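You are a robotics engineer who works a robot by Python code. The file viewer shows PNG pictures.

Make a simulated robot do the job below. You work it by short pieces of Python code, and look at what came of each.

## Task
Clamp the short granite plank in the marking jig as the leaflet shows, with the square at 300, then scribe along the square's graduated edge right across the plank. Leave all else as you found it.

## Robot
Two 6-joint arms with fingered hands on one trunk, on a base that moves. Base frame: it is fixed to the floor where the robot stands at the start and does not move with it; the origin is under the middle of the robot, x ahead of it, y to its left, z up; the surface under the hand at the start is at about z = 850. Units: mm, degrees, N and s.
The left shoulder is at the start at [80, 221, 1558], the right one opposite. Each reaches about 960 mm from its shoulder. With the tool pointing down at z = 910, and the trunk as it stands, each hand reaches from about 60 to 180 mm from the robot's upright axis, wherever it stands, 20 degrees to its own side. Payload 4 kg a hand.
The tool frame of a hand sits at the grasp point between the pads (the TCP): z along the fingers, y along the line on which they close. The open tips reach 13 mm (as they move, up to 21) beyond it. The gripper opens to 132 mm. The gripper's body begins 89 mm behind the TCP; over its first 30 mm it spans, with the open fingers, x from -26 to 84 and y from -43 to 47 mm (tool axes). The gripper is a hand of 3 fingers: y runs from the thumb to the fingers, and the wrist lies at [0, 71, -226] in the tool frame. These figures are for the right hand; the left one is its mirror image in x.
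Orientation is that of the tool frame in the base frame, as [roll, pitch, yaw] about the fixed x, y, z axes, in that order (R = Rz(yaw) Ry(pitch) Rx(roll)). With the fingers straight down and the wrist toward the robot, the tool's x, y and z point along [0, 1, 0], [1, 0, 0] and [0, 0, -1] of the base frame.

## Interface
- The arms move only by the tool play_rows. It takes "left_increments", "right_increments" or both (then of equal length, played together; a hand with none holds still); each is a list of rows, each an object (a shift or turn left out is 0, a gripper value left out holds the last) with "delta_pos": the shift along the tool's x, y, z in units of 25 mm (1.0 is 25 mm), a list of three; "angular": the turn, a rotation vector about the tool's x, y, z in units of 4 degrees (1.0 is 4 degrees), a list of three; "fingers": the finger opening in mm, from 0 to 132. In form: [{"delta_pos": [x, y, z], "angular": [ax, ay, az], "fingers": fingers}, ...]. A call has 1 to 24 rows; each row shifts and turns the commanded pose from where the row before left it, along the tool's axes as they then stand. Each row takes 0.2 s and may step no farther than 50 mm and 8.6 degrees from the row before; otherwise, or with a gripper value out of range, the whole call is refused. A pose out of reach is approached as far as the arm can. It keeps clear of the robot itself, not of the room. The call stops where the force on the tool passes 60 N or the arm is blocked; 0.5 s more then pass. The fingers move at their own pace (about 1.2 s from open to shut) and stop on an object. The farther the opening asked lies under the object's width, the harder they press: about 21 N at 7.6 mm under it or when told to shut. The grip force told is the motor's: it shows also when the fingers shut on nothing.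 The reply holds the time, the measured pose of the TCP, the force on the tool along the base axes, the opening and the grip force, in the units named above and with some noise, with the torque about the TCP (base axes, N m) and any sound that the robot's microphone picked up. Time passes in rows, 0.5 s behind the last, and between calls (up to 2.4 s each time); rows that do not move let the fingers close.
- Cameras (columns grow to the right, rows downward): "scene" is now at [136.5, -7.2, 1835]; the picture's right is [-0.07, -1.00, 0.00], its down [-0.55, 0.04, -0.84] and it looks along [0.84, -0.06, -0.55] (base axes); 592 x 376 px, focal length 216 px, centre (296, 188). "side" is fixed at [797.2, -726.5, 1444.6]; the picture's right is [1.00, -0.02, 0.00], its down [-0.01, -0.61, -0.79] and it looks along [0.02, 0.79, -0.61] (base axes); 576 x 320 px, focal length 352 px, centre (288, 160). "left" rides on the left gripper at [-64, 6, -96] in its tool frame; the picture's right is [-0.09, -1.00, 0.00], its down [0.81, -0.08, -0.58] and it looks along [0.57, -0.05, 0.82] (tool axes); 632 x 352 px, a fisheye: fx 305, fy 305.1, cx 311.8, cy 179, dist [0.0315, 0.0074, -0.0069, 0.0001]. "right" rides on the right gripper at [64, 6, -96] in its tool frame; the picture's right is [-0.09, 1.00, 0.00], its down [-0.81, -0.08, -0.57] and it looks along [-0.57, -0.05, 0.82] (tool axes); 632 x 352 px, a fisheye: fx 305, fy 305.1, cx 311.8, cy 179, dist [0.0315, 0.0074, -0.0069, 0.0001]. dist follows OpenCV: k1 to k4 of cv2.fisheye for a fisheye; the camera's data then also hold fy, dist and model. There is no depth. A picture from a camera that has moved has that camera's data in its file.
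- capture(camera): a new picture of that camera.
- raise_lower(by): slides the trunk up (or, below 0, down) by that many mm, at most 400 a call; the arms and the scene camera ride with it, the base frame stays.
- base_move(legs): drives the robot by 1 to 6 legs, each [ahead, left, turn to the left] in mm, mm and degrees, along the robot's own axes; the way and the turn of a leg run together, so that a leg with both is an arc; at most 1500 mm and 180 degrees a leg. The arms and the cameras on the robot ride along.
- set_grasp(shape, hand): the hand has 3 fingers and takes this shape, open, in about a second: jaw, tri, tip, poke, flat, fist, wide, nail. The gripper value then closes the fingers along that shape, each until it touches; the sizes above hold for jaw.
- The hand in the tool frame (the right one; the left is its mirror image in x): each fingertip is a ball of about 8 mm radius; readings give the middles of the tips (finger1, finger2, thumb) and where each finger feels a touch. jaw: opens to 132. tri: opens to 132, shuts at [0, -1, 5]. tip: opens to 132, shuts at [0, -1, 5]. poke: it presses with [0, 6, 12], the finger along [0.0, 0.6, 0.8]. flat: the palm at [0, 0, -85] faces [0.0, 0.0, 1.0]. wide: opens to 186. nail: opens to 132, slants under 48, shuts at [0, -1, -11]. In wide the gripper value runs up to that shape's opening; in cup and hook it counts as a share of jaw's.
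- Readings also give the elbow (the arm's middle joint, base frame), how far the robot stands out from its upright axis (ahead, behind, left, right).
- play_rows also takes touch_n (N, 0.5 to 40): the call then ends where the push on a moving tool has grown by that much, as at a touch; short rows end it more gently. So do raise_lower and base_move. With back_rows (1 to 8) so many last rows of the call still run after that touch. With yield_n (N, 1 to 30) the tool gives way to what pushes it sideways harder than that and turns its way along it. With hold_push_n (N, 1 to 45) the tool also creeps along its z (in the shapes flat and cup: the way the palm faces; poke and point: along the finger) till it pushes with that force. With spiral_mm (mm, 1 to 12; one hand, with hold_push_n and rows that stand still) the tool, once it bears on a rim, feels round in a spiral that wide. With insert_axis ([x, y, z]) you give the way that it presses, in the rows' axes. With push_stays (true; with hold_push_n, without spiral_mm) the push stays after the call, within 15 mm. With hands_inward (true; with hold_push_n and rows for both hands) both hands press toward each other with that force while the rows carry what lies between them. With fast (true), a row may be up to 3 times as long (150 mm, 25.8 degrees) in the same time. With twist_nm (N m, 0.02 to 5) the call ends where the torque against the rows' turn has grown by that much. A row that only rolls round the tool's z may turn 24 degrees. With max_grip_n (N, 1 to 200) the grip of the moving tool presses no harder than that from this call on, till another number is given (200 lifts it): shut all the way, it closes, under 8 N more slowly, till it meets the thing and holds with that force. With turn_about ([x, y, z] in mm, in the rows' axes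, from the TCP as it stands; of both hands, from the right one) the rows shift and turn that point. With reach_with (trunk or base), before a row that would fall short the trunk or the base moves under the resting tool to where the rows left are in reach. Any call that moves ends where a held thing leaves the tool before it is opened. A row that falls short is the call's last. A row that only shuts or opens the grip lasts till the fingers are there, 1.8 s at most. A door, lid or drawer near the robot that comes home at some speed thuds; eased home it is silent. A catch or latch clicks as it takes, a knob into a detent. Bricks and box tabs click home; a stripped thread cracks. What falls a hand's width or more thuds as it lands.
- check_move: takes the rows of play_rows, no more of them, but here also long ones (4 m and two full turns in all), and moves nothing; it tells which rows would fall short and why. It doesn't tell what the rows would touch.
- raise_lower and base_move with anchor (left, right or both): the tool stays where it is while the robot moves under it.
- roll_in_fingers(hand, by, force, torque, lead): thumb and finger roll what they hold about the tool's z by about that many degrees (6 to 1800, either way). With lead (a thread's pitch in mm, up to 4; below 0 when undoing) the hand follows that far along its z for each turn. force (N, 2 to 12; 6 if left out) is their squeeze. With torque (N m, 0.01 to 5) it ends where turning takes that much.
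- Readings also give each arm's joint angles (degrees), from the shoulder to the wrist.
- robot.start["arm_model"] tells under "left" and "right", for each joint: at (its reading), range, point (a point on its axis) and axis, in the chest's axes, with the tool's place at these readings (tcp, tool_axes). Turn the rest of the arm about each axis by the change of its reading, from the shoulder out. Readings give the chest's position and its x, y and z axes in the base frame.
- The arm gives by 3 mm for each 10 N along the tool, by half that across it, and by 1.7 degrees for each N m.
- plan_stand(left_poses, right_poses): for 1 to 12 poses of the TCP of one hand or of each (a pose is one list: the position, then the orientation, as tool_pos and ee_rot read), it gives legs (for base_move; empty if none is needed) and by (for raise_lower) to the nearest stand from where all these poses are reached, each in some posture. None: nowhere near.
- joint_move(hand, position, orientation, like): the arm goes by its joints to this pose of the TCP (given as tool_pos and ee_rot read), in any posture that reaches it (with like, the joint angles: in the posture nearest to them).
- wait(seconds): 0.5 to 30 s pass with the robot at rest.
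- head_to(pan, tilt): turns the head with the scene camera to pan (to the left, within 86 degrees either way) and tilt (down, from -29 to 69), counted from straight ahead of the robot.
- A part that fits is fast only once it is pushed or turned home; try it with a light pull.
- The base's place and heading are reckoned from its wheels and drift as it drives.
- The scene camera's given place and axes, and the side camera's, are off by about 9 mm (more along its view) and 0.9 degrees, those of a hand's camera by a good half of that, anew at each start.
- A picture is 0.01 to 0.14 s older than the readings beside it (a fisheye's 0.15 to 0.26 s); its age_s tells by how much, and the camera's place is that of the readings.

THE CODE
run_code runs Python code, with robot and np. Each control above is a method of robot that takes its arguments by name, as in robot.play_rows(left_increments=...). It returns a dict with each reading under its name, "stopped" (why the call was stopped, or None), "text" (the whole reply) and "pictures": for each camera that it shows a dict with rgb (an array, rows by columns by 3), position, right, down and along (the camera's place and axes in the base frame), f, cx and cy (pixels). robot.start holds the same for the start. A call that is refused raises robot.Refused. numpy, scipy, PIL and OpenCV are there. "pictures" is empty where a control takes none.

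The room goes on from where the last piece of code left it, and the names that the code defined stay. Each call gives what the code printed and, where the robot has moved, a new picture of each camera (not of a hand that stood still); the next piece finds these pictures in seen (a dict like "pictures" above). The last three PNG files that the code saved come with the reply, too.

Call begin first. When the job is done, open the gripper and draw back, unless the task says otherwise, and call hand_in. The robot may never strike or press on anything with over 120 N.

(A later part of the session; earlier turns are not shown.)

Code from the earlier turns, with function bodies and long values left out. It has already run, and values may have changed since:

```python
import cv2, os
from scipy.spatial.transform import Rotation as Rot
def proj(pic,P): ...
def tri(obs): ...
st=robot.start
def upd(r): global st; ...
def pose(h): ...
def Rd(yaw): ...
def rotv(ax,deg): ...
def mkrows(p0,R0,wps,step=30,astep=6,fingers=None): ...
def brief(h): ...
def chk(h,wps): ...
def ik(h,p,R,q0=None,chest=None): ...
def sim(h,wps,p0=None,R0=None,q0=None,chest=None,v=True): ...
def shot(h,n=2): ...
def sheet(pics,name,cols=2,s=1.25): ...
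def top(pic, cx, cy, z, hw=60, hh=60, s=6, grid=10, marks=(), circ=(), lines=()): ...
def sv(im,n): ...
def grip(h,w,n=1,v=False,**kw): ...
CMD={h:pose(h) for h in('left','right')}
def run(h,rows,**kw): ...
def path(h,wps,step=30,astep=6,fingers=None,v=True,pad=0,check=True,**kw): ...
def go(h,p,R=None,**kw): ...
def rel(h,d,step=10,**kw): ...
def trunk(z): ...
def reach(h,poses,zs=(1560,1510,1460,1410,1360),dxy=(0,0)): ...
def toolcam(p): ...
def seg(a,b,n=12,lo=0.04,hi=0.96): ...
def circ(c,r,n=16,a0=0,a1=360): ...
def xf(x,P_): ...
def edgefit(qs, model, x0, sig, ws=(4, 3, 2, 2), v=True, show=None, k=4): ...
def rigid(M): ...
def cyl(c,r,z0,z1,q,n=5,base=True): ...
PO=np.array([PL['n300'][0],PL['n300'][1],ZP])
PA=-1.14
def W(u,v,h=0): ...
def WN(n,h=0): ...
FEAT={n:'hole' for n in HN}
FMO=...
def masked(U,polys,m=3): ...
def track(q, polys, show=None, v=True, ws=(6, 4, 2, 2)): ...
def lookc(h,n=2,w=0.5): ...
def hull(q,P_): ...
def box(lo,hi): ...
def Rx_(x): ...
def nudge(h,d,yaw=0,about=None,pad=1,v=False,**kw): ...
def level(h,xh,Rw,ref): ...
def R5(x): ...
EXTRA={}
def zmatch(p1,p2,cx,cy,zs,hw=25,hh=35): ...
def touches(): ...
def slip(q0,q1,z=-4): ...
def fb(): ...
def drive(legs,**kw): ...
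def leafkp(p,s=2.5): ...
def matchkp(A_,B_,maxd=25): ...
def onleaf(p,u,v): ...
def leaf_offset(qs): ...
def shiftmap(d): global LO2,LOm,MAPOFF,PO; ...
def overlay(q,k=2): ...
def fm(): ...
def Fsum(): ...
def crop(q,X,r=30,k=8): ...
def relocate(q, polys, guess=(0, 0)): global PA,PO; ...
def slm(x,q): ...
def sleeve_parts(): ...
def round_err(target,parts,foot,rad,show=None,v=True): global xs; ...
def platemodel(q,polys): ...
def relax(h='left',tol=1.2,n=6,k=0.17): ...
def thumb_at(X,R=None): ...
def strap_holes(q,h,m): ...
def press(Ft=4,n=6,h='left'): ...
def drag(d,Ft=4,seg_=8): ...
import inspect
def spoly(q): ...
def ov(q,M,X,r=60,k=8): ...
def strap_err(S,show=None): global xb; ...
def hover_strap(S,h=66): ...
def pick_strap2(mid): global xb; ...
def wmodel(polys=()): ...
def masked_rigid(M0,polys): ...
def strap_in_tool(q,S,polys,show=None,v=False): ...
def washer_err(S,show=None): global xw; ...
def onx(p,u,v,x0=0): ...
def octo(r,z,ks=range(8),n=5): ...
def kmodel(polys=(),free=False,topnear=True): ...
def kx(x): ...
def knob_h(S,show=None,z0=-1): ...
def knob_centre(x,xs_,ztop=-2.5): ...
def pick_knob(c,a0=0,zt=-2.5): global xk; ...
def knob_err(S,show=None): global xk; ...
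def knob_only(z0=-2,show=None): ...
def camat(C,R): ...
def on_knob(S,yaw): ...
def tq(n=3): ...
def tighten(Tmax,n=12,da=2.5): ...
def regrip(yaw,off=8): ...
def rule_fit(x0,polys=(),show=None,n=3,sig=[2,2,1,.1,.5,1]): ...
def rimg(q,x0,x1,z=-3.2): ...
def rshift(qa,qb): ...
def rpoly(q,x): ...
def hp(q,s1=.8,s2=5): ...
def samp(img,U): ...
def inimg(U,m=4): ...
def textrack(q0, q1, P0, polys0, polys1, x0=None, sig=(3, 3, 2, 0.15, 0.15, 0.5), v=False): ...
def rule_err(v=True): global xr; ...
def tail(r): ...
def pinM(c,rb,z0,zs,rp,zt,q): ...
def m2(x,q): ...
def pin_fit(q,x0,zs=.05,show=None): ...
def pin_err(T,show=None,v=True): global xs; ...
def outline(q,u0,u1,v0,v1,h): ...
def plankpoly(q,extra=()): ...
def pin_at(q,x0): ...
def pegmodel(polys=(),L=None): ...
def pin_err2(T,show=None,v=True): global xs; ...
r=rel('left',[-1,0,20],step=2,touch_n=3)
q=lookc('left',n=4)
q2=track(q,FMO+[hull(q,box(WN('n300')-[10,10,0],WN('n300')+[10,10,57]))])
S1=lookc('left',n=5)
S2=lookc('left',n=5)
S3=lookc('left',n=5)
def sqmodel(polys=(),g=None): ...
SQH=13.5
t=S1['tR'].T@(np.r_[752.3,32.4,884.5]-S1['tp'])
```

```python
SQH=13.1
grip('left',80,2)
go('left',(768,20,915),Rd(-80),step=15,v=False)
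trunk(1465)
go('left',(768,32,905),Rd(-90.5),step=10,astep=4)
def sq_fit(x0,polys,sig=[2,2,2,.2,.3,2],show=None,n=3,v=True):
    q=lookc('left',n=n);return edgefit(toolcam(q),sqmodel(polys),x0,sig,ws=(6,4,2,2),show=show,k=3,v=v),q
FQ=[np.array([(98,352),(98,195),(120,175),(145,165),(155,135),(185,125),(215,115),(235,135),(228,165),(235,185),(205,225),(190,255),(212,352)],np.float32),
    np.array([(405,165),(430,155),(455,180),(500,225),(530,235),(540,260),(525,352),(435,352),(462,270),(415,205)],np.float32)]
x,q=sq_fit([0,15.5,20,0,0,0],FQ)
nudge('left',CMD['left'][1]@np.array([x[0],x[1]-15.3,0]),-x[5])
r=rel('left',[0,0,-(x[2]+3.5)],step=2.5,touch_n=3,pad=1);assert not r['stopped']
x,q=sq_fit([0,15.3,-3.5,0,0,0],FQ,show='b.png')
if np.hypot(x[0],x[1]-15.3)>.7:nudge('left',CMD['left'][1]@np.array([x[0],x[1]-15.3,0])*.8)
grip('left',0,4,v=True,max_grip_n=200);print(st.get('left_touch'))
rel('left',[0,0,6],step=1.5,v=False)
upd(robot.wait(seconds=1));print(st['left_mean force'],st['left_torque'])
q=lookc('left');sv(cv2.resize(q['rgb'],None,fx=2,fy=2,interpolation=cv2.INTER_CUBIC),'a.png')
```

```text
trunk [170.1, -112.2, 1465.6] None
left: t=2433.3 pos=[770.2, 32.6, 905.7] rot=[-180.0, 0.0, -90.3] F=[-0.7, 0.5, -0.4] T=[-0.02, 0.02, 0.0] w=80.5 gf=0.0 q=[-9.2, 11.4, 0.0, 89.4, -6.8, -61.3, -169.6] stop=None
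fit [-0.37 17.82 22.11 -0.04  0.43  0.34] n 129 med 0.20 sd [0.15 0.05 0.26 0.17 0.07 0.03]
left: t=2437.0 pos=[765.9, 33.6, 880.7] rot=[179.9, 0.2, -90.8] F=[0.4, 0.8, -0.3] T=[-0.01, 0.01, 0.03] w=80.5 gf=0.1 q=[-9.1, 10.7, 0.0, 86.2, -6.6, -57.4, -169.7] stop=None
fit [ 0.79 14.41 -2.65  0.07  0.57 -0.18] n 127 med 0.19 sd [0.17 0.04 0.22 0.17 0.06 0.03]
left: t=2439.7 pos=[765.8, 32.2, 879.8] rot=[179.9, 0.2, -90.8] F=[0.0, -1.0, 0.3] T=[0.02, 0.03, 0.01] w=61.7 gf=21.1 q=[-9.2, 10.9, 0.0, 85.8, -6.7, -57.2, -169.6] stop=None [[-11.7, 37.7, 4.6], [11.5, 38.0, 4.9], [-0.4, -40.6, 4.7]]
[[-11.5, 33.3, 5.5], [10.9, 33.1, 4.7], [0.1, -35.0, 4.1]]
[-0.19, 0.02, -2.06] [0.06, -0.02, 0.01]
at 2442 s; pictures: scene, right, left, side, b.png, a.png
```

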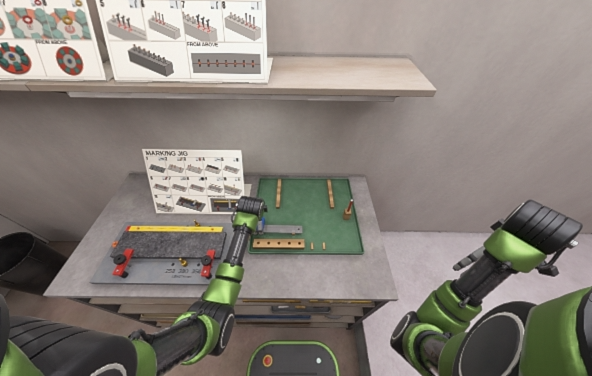

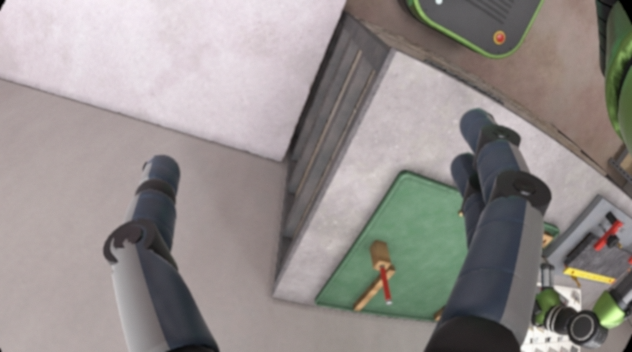

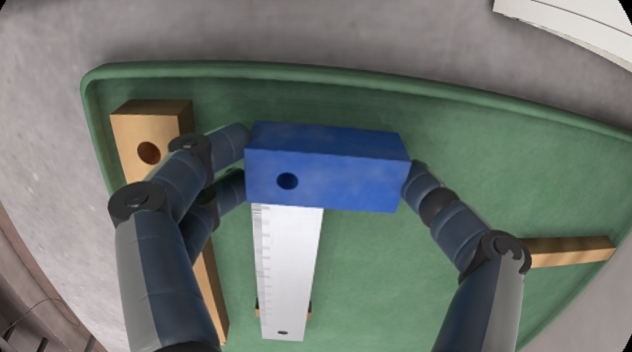

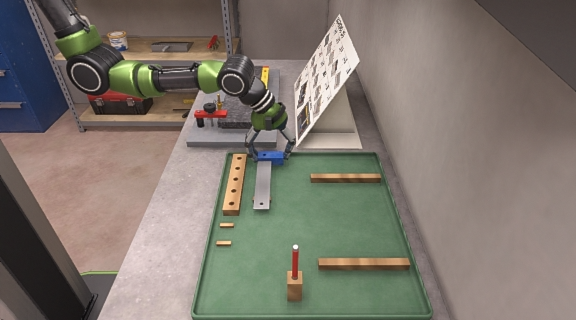

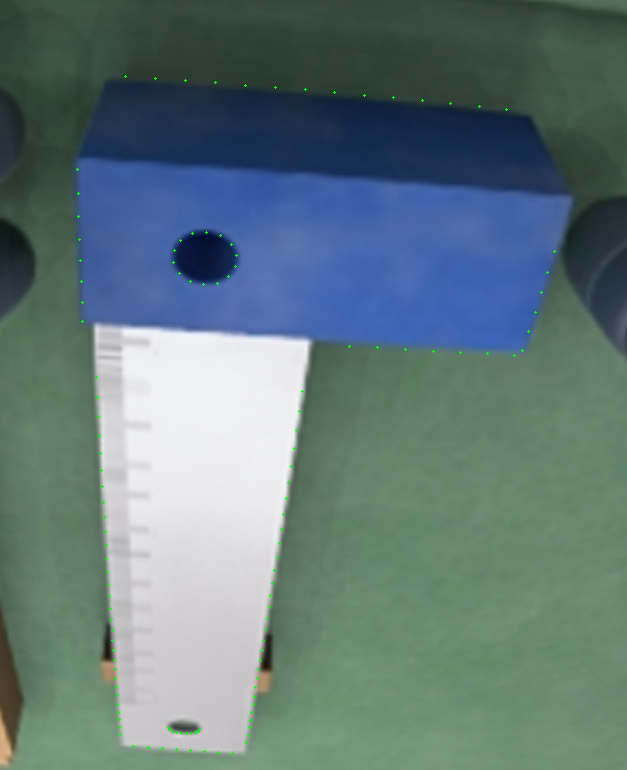

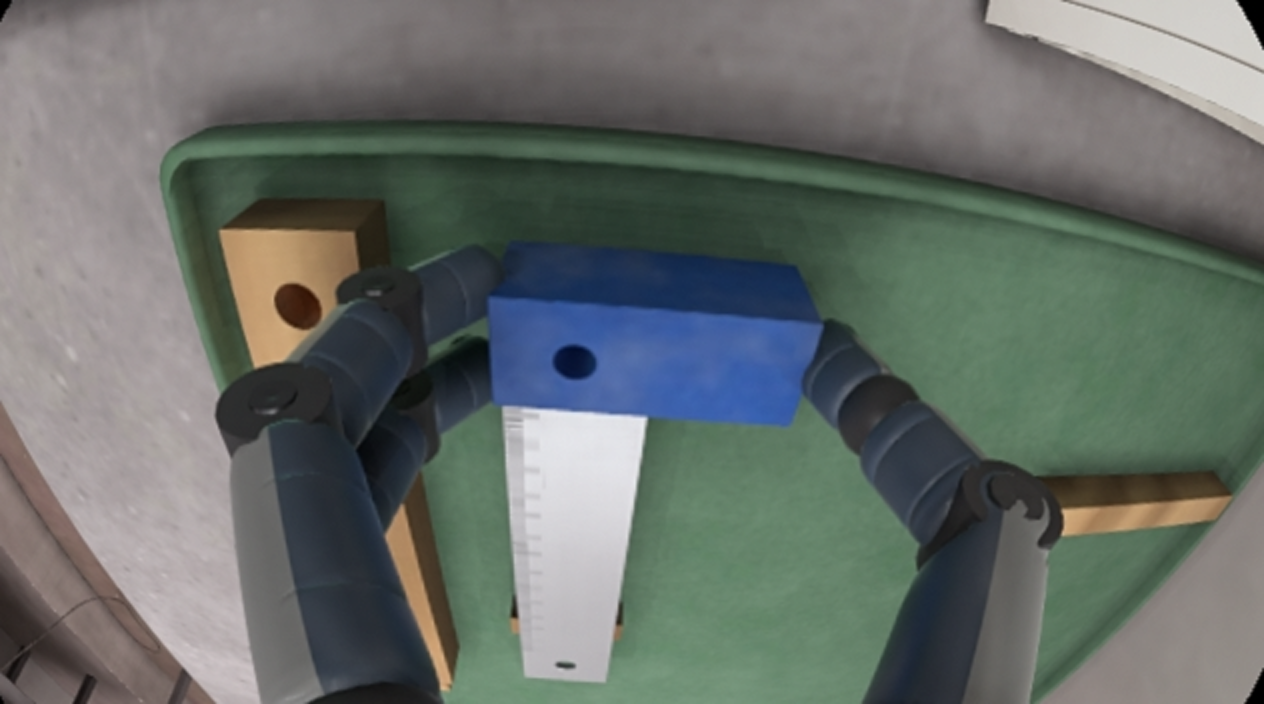

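```python
src=inspect.getsource(sqmodel).replace(',28]',',26.5]');exec(src)
FQ=[np.array([(105,352),(105,195),(120,178),(160,175),(168,135),(205,128),(240,118),(252,130),(243,150),(245,200),(215,230),(195,265),(222,352)],np.float32),
    np.array([(412,158),(425,158),(460,195),(490,228),(525,232),(535,260),(520,352),(430,352),(458,275),(400,195)],np.float32)]
rel('left',[0,0,22],step=4,v=False)
xq,q=sq_fit([0,16,-3.5,0,-1,0],FQ,sig=[2,2,2,1,3,2],show='a.png');print(st['left_mean force'],st['left_torque'])
upd(robot.wait(seconds=6))
xq,q=sq_fit(xq,FQ,sig=[2,2,2,1,3,2])
```

```text
fit [ 0.38 15.69 -3.24  0.24 -1.28 -0.25] n 116 med 0.13 sd [0.11 0.05 0.19 0.16 0.05 0.03]
[0.02, 0.36, -2.35] [0.05, -0.01, 0.02]
fit [ 0.43 15.55 -3.25  0.09 -1.62 -0.22] n 117 med 0.14 sd [0.11 0.05 0.18 0.17 0.05 0.03]
at 2451 s; pictures: scene, left, side, a.png
```

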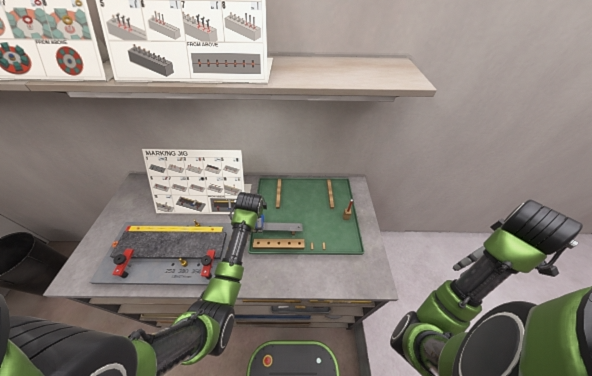

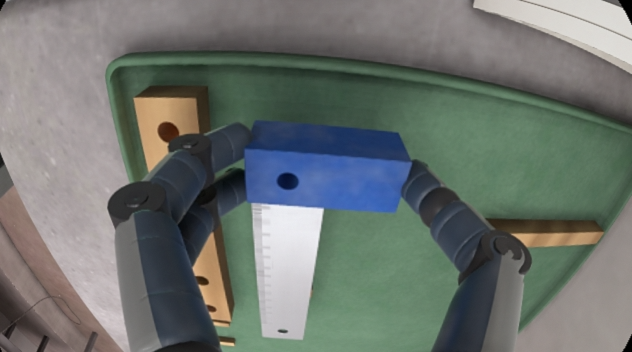

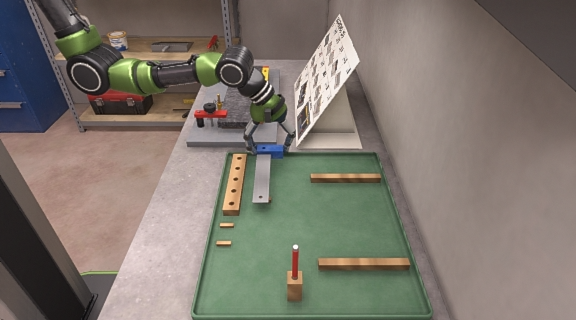

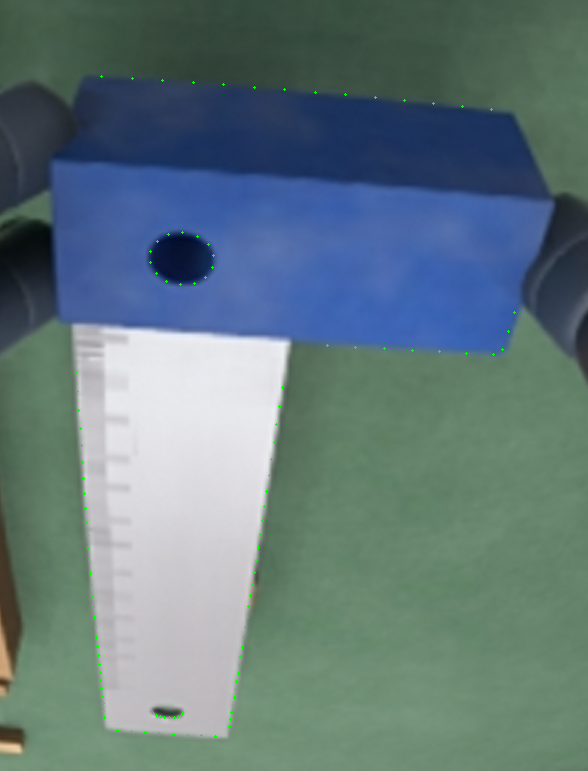

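```python
path('left',[((765,20,985),Rd(-86)),((700,60,990),Rd(-60)),((640,200,990),Rd(-30)),(W(0,15.6,112),Rd(PA))],step=18,astep=3)
xq,q=sq_fit(xq,FQ,sig=[2,2,2,1,3,2])
sv(cv2.resize(q['rgb'],None,fx=2,fy=2,interpolation=cv2.INTER_CUBIC),'a.png')
```

```text
left: t=2459.9 pos=[596.8, 321.8, 983.7] rot=[179.9, 0.0, -0.9] F=[0.7, -0.1, -1.7] T=[0.01, 0.07, 0.02] w=61.9 gf=21.0 q=[23.0, 2.0, 0.0, 114.6, -36.2, -96.6, -124.3] stop=None
fit [ 0.35 15.58 -3.52  0.26 -3.6  -0.25] n 115 med 0.15 sd [0.11 0.05 0.18 0.16 0.05 0.03]
at 2460 s; pictures: scene, left, side, a.png
```

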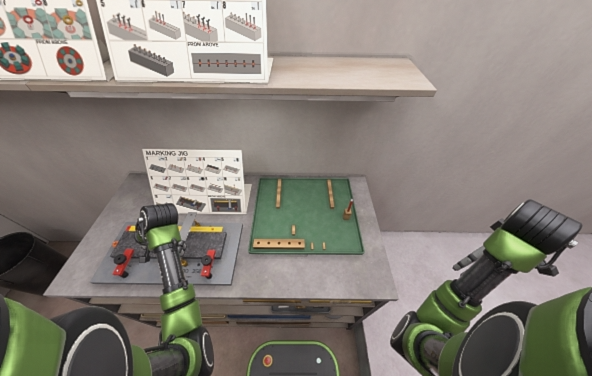

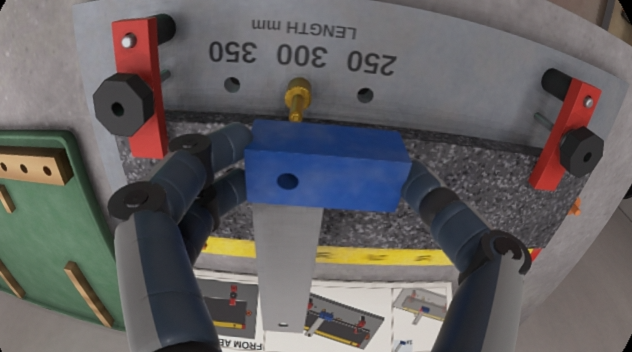

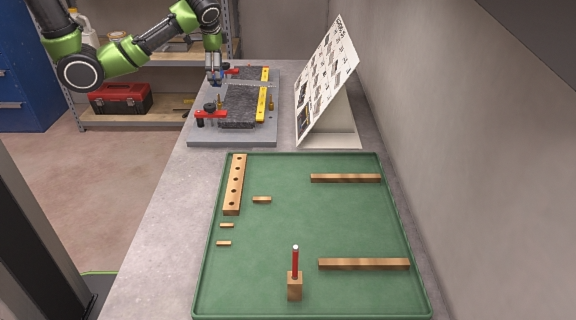

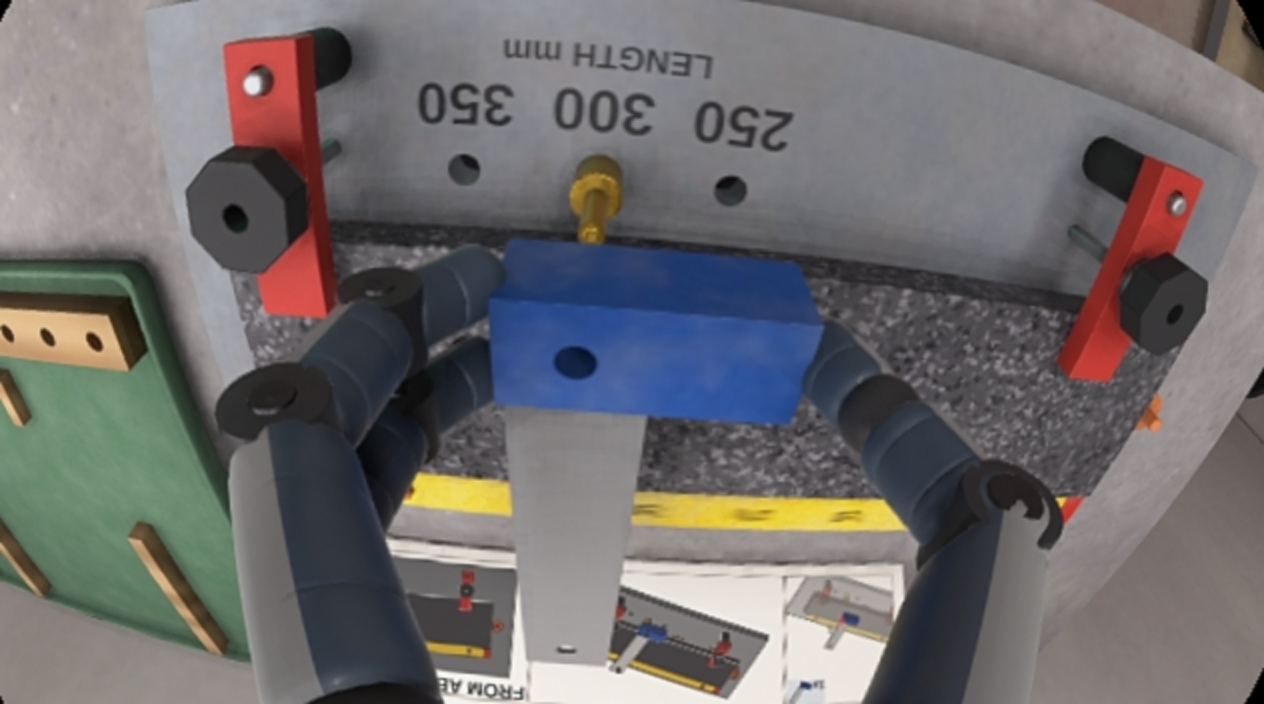

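```python
def sqpolys(q):
    tc=toolcam(q)
    return [hull(tc,xf(xq,box([-14.5,-49.5,0],[14.5,18,27]))),hull(tc,xf(xq,np.array([[a,b,SQH] for a in np.linspace(14,185,12) for b in(-18.5,18.5)])))]
EXTRA['npin']=lambda q:np.vstack([cyl(WN('n300'),8.9,PO[2],PO[2]+22,q,8,True)])
FEAT.pop('n300',None);FEAT.pop('f300',None)
def sq_err(show=None,v=False):
    global xq
    xq,q=sq_fit(xq,FQ,sig=[2,2,1,1,3,2],v=False,n=2)
    q2=track(q,FQ+sqpolys(q),show=show,v=v)
    H=q2['tp']+xf(xq,np.array([[0,0,26.5],[168.4,0,SQH+2]]))@q2['tR'].T
    e=H-np.array([WN('n300'),WN('f300')]);roll=np.degrees((q2['tR']@Rx_(xq))[2,1])
    print('xq',xq,'near',e[0],'far',e[1],'roll %.1f'%roll);return e,q2
def sq_level(ref=(0,0,26.5)):level('left',xq-[0,0,0,0,.4,0],Rd(PA),ref)
sq_level()
e,q2=sq_err()
nudge('left',[-e[0,0],-e[0,1]-28,66-e[0,2]])
e,q2=sq_err('b.png',True)
c=WN('f300')
x=edgefit(q2,lambda x,q:cyl([c[0],x[0]],3.95,PO[2]+38,PO[2]+53,q,8,False),[c[1]],[3],ws=(5,3,2),show='a.png',k=8);print('far pin y error',x[0]-c[1])
```

```text
xq [ 0.49 15.59 -3.35  0.25 -3.61 -0.23] near [-0.47 -0.76 89.19] far [ -0.55  -0.01 101.83] roll -0.4
track ['n250', 'n350', 'npin'] d [ 1.94 -0.44 -0.7 ] [ 0.69 -0.09  0.38]
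xq [ 0.5  15.57 -3.41  0.42 -3.7  -0.18] near [  2.38 -27.98  65.29] far [  2.32 -27.06  77.66] roll -0.9
fit [304.66] n 16 med 0.40 sd [0.15]
far pin y error -0.3775423263145399
at 2464 s; pictures: scene, left, side, b.png, a.png
```

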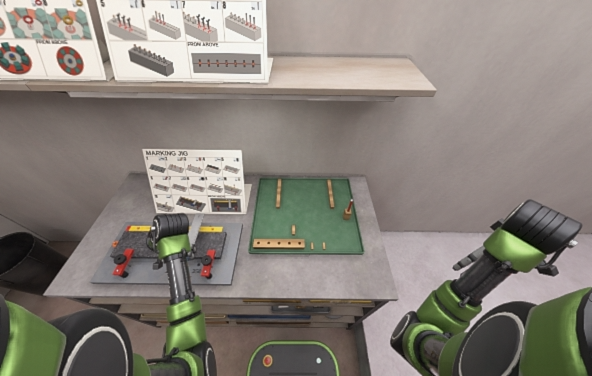

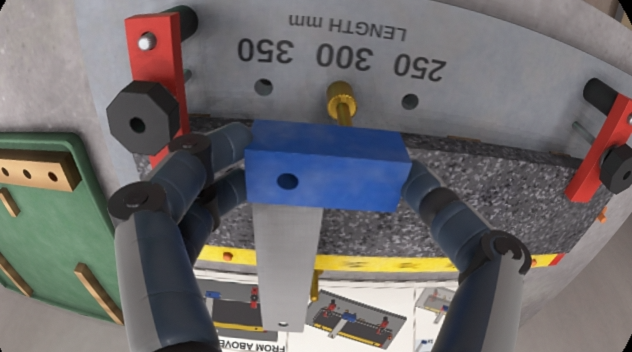

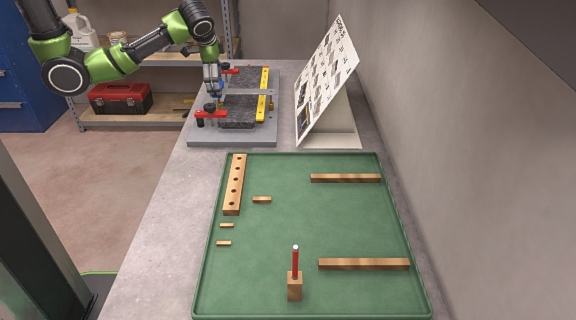

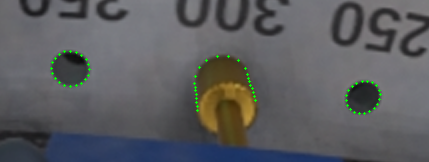

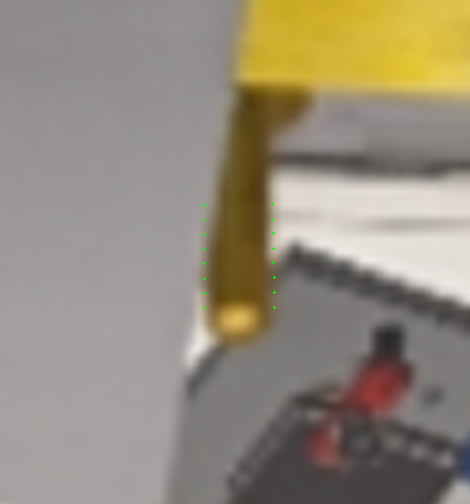

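```python
EXTRA.pop('npin',None)
e,q2=sq_err(v=True)
nudge('left',[-e[0,0],-e[0,1],60-e[0,2]])
def sq_servo(n=4,tol=.45,hz=None):
    for i in range(n):
        e,q2=sq_err(v=True);dy=np.degrees((e[1,1]-e[0,1]+.2)/168.4);dp=np.degrees((e[1,2]-e[0,2]-11.4)/168.4)
        if np.abs(e[0,:2]).max()<tol and abs(dy)<.25 and abs(dp)<.7:break
        p,R=CMD['left'];c=p+R@xf(xq,np.array([0,0,26.5]));Q=rotv([0,0,1],-dy*.7)@rotv([0,1,0],dp*.8 if abs(dp)>.5 else 0)
        path('left',[(c+Q@(p-c)-[e[0,0]*.65,e[0,1]*.65,0],Q@R)],pad=1,v=False)
    return e,q2
e,q2=sq_servo()
c=WN('n300')
x=edgefit(q2,lambda x,q:cyl([c[0],x[0]],3.95,PO[2]+26,PO[2]+34,q,6,False),[c[1]],[3],ws=(4,3,2),show='a.png',k=8);print('near pin y error',x[0]-c[1])
```

```text
track ['n250', 'n350'] d [ 1.83  0.9  -0.31] [-0.01 -0.07  0.1 ]
xq [ 0.53 15.59 -3.36  0.35 -3.69 -0.19] near [  2.21 -26.93  65.86] far [  2.15 -26.62  78.22] roll -0.2
track ['n250', 'n350'] d [1.67 1.5  0.56] [ 0.01 -0.07  0.1 ]
xq [ 0.72 15.61 -3.02  0.3  -3.82 -0.25] near [-0.13  1.15 61.12] far [-0.18  1.61 73.24] roll -0.1
track ['n250', 'n350'] d [1.52 1.9  0.64] [-0.01 -0.06  0.18]
xq [ 0.8  15.15 -3.48 -0.32 -4.54 -0.25] near [-0.45  1.2  61.47] far [-0.35  1.71 71.46] roll 0.5
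track ['n250', 'n350'] d [1.75 1.37 0.02] [ 0.04 -0.05  0.  ]
xq [ 0.69 15.18 -3.72 -0.11 -4.59 -0.2 ] near [ 0.27  0.06 61.19] far [ 0.37 -1.09 70.71] roll 0.3
track ['n250', 'n350'] d [ 2.13  0.98 -0.14] [ 0.01 -0.06  0.08]
xq [ 0.72 15.15 -3.72 -0.3  -4.62 -0.25] near [-0.74 -0.21 60.72] far [-0.75  0.24 72.24] roll 0.5
fit [308.21] n 12 med 0.10 sd [0.06]
near pin y error 0.5901329945475027
at 2470 s; pictures: scene, left, side, a.png
```

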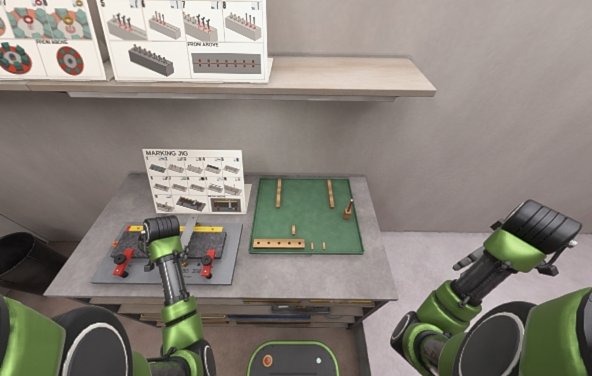

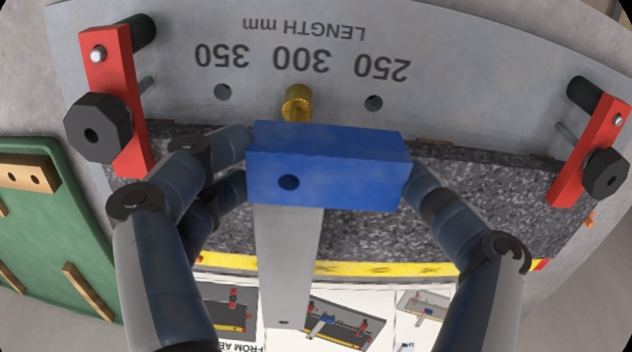

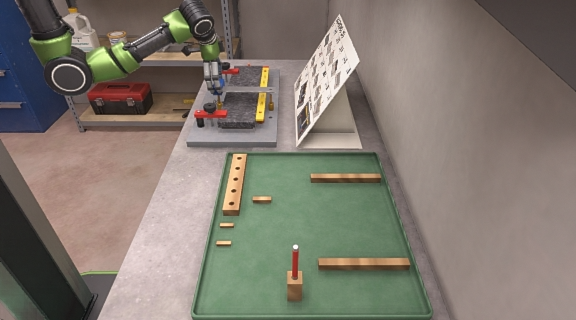

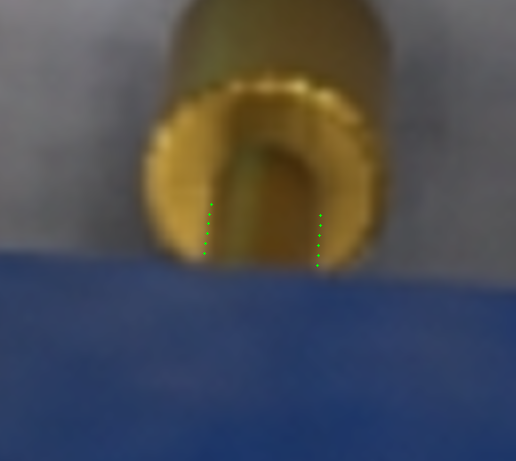

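```python
e,q2=sq_err()
nudge('left',[-e[0,0]*.6,-(e[0,1]-.5)*.6,-2])
e,q2=sq_err()
r=rel('left',[0,0,-10],step=.8,touch_n=3)
e,q2=sq_err();print(st['left_mean force'])
```

```text
xq [ 0.65 15.13 -3.82 -0.07 -4.65 -0.2 ] near [-0.04 -0.26 60.63] far [-0.05 -1.43 71.78] roll 0.2
xq [ 0.63 15.16 -3.8  -0.1  -4.64 -0.2 ] near [-0.17  0.14 58.31] far [-0.17 -0.95 69.48] roll 0.2
left: t=2474.7 pos=[594.3, 321.7, 942.9] rot=[179.9, -4.5, -1.5] F=[0.1, -0.1, -2.3] T=[0.04, 0.06, 0.01] w=61.8 gf=21.1 q=[24.2, -2.8, 0.0, 112.6, -33.7, -87.0, -118.8] stop=None
xq [ 0.7  15.15 -3.72 -0.27 -4.7  -0.24] near [-0.76 -0.19 48.06] far [-0.75 -1.15 59.05] roll 0.4
[0.05, 0.2, -2.35]
at 2475 s; pictures: scene, left, side
```

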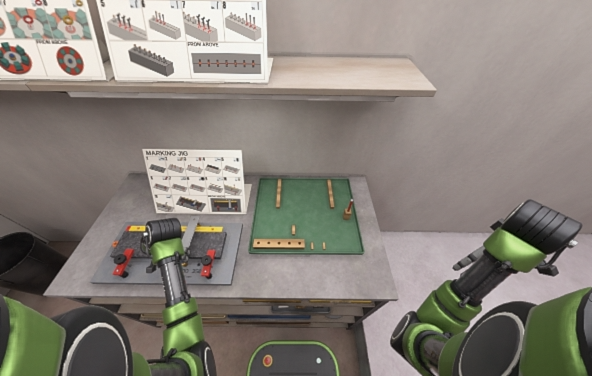

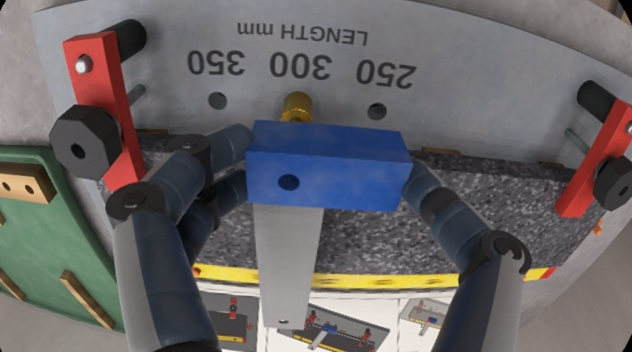

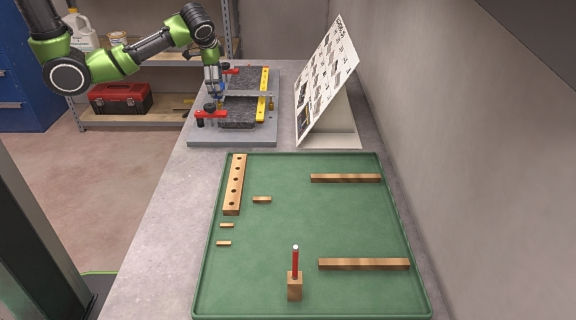

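```python
p,R=CMD['left'];c=p+R@xf(xq,np.array([0,0,26.5]))
nudge('left',[.5,.3,0],.22,about=c)
e,q2=sq_err()
if abs(e[1,1]+.2)>.6:
    nudge('left',[0,0,0],-np.degrees((e[1,1]+.2)/168)*.7,about=c);e,q2=sq_err()
r=rel('left',[0,0,-8],step=.7,touch_n=2)
e,q2=sq_err();print(st['left_mean force'],st['left_torque'])
sv(crop(toolcam(q2),xf(xq,np.array([168.4,0,SQH])),25,16),'a.png')
```

```text
xq [ 0.72 15.15 -3.71 -0.39 -4.7  -0.28] near [-0.74  0.55 47.78] far [-0.72 -0.25 58.77] roll 0.5
left: t=2479.2 pos=[592.8, 321.5, 934.4] rot=[-180.0, -4.5, -1.5] F=[0.5, 0.3, -2.1] T=[-0.02, 0.05, 0.01] w=62.1 gf=20.6 q=[24.1, -3.3, 0.0, 111.6, -33.8, -85.8, -117.9] stop=None
xq [ 0.67 15.12 -3.73 -0.46 -3.82 -0.32] near [-1.31 -1.02 39.52] far [-1.47 -1.44 52.99] roll 0.6
[0.03, -0.29, -2.45] [0.0, 0.04, 0.0]
at 2480 s; pictures: scene, left, side, a.png
```

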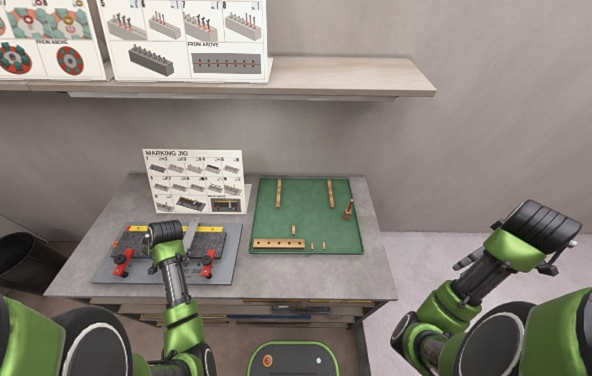

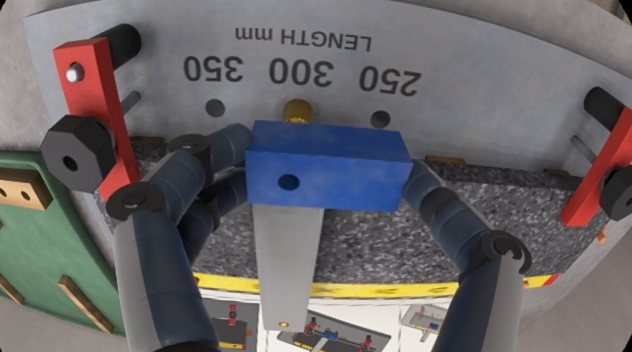

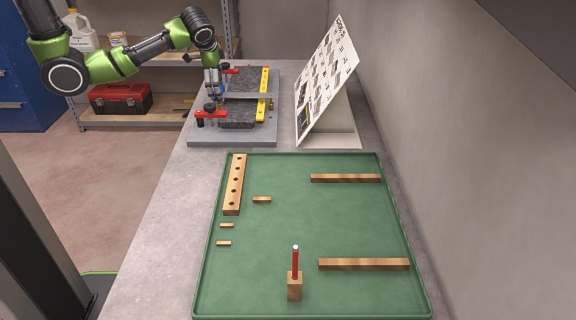

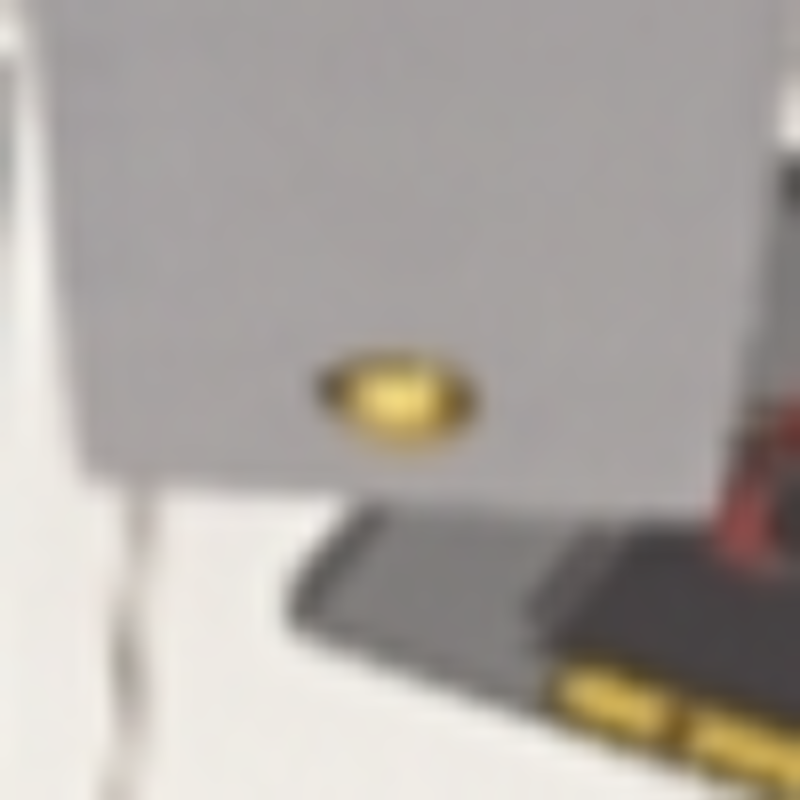

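```python
nudge('left',[.7,.8,0])
r=rel('left',[0,0,-8],step=.8,touch_n=3)
e,q2=sq_err();print(st['left_mean force'],st['left_torque'])
if not r['stopped'] and e[1,2]-e[0,2]<17:
    r=rel('left',[0,0,-12],step=.8,touch_n=3)
    e,q2=sq_err();print(st['left_mean force'],st['left_torque'],st.get('left_touch'))
```

```text
left: t=2482.5 pos=[595.4, 322.7, 927.1] rot=[179.9, -4.5, -1.5] F=[0.3, -0.4, -1.8] T=[0.02, 0.04, -0.03] w=62.1 gf=20.6 q=[24.3, -3.3, 0.0, 110.3, -33.7, -84.6, -117.4] stop=None
xq [ 0.69 15.16 -3.72 -0.47 -4.25 -0.27] near [-0.48  0.91 31.69] far [-0.55  0.22 43.88] roll 0.7
[-0.01, -0.51, -2.05] [0.02, 0.09, -0.02]
left: t=2486.1 pos=[594.0, 321.6, 919.2] rot=[180.0, -4.4, -1.0] F=[0.2, 0.0, -0.6] T=[0.0, 0.04, -0.03] w=62.1 gf=20.8 q=[24.2, -3.5, 0.0, 109.3, -34.0, -84.0, -116.3] stop=stopped in row 13 (left hand): the force on the tool changed by as much as was asked; the commanded pose now lies on the row's line, as far along as the tool got
xq [ 0.62 15.16 -4.01 -0.49 -3.9  -0.25] near [-2.08  0.5  25.6 ] far [-2.2   0.65 38.63] roll 0.6
[0.02, 0.11, -0.96] [0.02, 0.05, -0.01] [[-12.0, 32.8, 3.7], [10.7, 32.4, 5.3], [-0.2, -35.5, 5.0]]
at 2487 s; pictures: scene, left, side
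```

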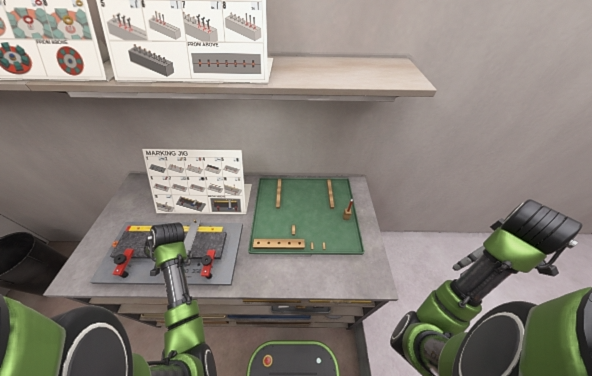

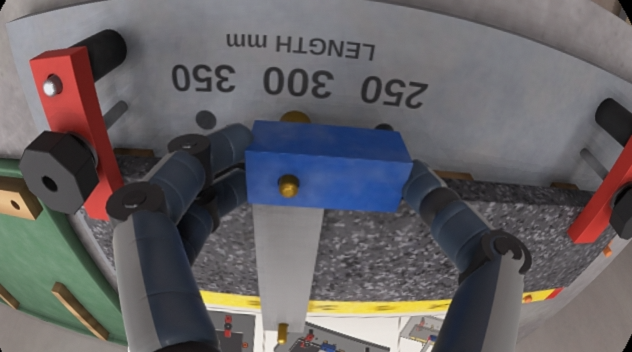

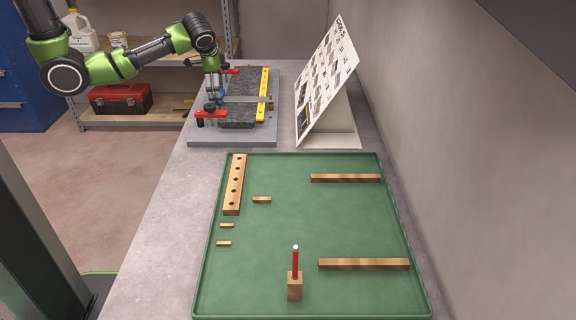

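```python
import inspect
print(pose('left'))
print(CMD['left'])
print(st.keys())
```

```text
(array([594. , 321.5, 919.2]), array([[ 1.  , -0.02,  0.08],
       [-0.02, -1.  , -0.  ],
       [ 0.08,  0.  , -1.  ]]))
(array([594.85, 322.87, 919.2 ]), array([[ 1.  , -0.02,  0.08],
       [-0.02, -1.  , -0.01],
       [ 0.08,  0.  , -1.  ]]))
dict_keys(['stopped', 'text', 'time_s', 'left_tool_pos', 'left_ee_rot', 'left_force', 'left_mean force', 'left_torque', 'left_grip_width', 'left_grip_force', 'left_shape', 'left_fingertips', 'left_touch', 'left_joint angles', 'left_elbow', 'right_tool_pos', 'right_ee_rot', 'right_force', 'right_mean force', 'right_torque', 'right_grip_width', 'right_grip_force', 'right_shape', 'right_fingertips', 'right_joint angles', 'right_elbow', 'trunk travel left (down, up)', 'robot x, y, heading', 'stands out', 'chest position', 'chest axes', 'head pan, tilt', 'pictures'])
at 2487 s; pictures: none, as the robot has not moved
```

```python
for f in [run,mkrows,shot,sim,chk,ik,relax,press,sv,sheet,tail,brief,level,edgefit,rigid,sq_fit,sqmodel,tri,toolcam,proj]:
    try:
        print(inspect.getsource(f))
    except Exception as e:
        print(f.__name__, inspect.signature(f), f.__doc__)
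r=upd(robot.wait(seconds=1));print(r['text'])
```

```text
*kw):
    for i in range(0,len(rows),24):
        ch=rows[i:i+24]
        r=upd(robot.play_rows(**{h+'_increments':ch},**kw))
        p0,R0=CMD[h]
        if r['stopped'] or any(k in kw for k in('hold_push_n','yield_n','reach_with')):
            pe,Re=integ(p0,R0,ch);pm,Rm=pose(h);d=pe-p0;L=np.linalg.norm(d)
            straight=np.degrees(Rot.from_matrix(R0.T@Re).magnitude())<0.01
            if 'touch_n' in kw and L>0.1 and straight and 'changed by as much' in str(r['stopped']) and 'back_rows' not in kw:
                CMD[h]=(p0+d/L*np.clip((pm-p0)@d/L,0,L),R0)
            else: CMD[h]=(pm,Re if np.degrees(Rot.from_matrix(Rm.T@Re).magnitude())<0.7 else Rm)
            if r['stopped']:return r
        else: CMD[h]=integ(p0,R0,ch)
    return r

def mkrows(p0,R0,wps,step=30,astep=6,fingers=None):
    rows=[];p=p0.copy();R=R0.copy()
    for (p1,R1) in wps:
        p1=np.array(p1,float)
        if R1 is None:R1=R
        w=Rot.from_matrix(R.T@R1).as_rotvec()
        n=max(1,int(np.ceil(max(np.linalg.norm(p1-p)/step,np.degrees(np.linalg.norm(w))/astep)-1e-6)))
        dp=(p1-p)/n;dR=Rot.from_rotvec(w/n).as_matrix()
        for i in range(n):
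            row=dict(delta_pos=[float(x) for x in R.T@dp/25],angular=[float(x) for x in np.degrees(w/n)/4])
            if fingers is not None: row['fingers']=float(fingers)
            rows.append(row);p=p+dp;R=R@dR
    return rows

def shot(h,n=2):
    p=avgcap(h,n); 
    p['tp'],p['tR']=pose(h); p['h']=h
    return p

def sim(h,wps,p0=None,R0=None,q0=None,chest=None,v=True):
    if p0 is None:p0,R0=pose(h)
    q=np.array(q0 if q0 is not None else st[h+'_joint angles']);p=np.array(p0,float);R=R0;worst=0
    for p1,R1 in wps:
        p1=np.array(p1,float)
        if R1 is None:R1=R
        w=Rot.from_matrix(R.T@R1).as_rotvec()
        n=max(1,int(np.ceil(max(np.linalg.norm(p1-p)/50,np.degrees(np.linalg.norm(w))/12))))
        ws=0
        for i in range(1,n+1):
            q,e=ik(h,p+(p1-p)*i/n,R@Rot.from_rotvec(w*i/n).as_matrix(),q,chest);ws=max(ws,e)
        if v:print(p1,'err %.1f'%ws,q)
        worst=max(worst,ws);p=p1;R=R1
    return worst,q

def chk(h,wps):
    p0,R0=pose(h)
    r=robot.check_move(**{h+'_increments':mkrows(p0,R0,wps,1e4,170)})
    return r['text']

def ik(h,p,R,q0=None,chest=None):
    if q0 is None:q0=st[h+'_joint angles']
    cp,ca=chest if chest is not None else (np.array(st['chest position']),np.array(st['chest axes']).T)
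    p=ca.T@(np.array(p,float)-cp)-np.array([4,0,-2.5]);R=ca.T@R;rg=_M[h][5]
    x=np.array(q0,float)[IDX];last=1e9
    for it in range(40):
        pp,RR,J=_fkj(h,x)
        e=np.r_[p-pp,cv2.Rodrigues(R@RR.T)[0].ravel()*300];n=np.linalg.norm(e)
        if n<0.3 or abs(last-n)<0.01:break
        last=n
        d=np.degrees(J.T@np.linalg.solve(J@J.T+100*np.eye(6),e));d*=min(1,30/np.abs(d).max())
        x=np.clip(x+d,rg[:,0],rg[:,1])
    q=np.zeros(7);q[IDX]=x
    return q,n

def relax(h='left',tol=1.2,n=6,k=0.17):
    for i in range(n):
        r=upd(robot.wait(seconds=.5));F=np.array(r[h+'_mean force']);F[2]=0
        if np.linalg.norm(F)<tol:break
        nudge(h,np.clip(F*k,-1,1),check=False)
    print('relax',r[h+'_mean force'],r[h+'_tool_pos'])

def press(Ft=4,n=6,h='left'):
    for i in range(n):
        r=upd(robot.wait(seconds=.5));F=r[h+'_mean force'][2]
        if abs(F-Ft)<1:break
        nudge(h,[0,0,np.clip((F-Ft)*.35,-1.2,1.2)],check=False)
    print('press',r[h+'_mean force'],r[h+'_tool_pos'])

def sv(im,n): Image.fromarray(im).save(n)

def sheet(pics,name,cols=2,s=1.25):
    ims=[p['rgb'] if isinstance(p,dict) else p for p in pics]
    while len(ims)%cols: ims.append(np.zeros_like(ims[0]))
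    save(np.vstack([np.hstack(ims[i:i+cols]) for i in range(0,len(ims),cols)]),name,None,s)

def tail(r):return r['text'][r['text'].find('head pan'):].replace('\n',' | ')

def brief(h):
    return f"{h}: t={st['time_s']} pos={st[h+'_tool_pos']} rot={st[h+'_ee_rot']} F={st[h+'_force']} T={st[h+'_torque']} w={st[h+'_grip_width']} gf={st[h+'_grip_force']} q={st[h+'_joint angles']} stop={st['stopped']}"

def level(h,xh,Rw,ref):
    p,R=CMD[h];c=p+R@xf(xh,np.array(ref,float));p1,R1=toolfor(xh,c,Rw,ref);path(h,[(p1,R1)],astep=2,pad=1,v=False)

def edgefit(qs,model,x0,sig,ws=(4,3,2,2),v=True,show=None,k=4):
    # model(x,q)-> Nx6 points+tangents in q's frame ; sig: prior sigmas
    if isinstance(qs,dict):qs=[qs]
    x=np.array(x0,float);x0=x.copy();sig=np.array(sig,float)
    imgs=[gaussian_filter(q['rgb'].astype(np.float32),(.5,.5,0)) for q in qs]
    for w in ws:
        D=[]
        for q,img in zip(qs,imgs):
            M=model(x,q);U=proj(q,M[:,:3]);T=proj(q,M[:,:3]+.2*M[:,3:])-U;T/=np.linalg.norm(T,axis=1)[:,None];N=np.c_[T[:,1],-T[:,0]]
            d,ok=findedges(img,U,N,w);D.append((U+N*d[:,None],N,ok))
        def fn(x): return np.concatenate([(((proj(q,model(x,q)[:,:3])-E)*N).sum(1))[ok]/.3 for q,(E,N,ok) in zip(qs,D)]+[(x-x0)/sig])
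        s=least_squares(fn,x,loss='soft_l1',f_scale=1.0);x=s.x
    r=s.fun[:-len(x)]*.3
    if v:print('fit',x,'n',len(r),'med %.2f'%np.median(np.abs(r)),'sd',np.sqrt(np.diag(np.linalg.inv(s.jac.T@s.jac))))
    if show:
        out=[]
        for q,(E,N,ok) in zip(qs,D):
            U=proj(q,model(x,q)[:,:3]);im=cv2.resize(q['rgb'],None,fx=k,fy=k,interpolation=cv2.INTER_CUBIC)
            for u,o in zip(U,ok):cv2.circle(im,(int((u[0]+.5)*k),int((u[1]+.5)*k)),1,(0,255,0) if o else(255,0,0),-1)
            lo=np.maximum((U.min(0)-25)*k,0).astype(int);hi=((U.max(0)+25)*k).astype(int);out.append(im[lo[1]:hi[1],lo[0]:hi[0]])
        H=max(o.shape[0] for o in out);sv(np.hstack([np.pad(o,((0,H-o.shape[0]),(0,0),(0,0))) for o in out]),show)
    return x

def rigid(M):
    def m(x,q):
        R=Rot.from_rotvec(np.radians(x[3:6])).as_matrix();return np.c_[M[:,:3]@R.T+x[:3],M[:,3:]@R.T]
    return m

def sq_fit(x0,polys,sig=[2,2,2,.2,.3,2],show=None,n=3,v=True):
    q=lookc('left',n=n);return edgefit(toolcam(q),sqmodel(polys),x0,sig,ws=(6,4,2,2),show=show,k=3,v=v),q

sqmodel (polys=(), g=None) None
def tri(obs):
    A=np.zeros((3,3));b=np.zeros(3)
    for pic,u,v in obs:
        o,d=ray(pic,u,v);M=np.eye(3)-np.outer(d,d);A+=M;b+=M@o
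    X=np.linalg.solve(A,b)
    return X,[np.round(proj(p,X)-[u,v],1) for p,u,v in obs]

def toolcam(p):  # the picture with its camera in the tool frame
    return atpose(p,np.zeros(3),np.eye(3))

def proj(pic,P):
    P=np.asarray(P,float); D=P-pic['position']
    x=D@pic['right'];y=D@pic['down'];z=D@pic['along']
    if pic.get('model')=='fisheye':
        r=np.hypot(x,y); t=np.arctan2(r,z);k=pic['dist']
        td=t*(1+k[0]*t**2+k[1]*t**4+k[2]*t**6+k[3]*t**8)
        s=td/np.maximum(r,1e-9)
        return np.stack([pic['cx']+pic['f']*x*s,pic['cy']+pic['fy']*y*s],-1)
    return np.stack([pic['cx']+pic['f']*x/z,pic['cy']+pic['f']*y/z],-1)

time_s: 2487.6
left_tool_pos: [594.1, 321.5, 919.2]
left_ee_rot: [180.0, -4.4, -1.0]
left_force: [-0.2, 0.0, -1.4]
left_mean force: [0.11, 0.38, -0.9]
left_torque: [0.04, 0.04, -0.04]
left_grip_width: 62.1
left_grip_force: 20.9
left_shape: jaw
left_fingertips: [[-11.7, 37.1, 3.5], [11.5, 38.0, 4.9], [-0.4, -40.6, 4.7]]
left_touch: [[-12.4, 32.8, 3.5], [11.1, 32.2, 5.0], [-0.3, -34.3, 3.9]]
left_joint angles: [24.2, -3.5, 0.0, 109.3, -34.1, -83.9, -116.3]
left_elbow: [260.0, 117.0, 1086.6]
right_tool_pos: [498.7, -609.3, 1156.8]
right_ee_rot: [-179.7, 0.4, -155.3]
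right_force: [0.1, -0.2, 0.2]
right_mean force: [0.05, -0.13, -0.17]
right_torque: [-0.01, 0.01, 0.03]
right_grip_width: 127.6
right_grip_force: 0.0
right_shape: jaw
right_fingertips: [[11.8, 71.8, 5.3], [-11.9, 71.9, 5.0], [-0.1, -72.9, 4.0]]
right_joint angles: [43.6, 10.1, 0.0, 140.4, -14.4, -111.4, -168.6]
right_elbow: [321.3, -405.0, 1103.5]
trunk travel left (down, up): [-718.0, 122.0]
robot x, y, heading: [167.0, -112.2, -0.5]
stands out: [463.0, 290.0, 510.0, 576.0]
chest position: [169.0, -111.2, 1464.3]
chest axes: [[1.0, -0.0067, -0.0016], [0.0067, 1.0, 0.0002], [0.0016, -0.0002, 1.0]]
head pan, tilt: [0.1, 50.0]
at 2488 s; pictures: scene, side
```

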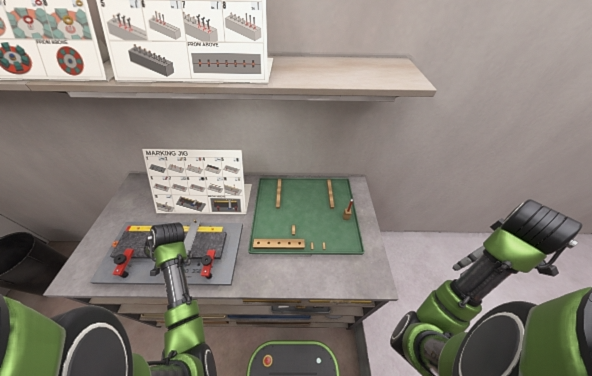

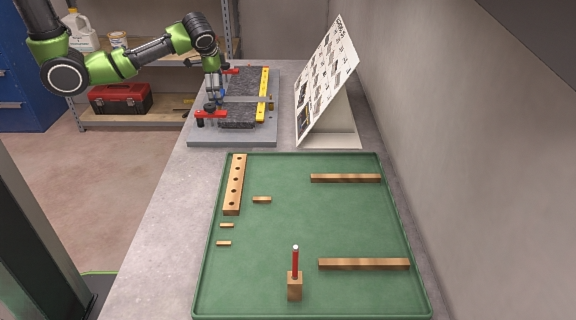

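```python
qa=lookc('left',n=2)
r=grip('left',70,n=2,v=True)
r=grip('left',74,n=3,v=True);print(st.get('left_touch'))
qb=lookc('left',n=2)
sheet([qa,qb],'a.png',cols=1,s=2)
```

```text
left: t=2489.3 pos=[593.6, 322.8, 918.5] rot=[-179.9, -4.5, -0.9] F=[0.5, 1.1, 0.7] T=[0.02, 0.0, -0.02] w=68.9 gf=0.1 q=[24.2, -3.5, 0.0, 109.1, -34.0, -83.8, -116.2] stop=None [[-12.2, 43.7, 4.3], [13.4, 41.8, 3.6], [-0.8, -44.2, 3.4]]
left: t=2490.3 pos=[593.6, 322.7, 918.4] rot=[180.0, -4.5, -0.9] F=[0.9, 0.4, 0.0] T=[0.02, 0.03, 0.01] w=74.0 gf=0.1 q=[24.2, -3.5, 0.0, 109.1, -34.0, -83.8, -116.1] stop=None [[-12.5, 45.2, 5.2], [12.6, 44.9, 4.8], [0.0, -46.5, 4.3]]
None
at 2491 s; pictures: scene, left, side, a.png
```

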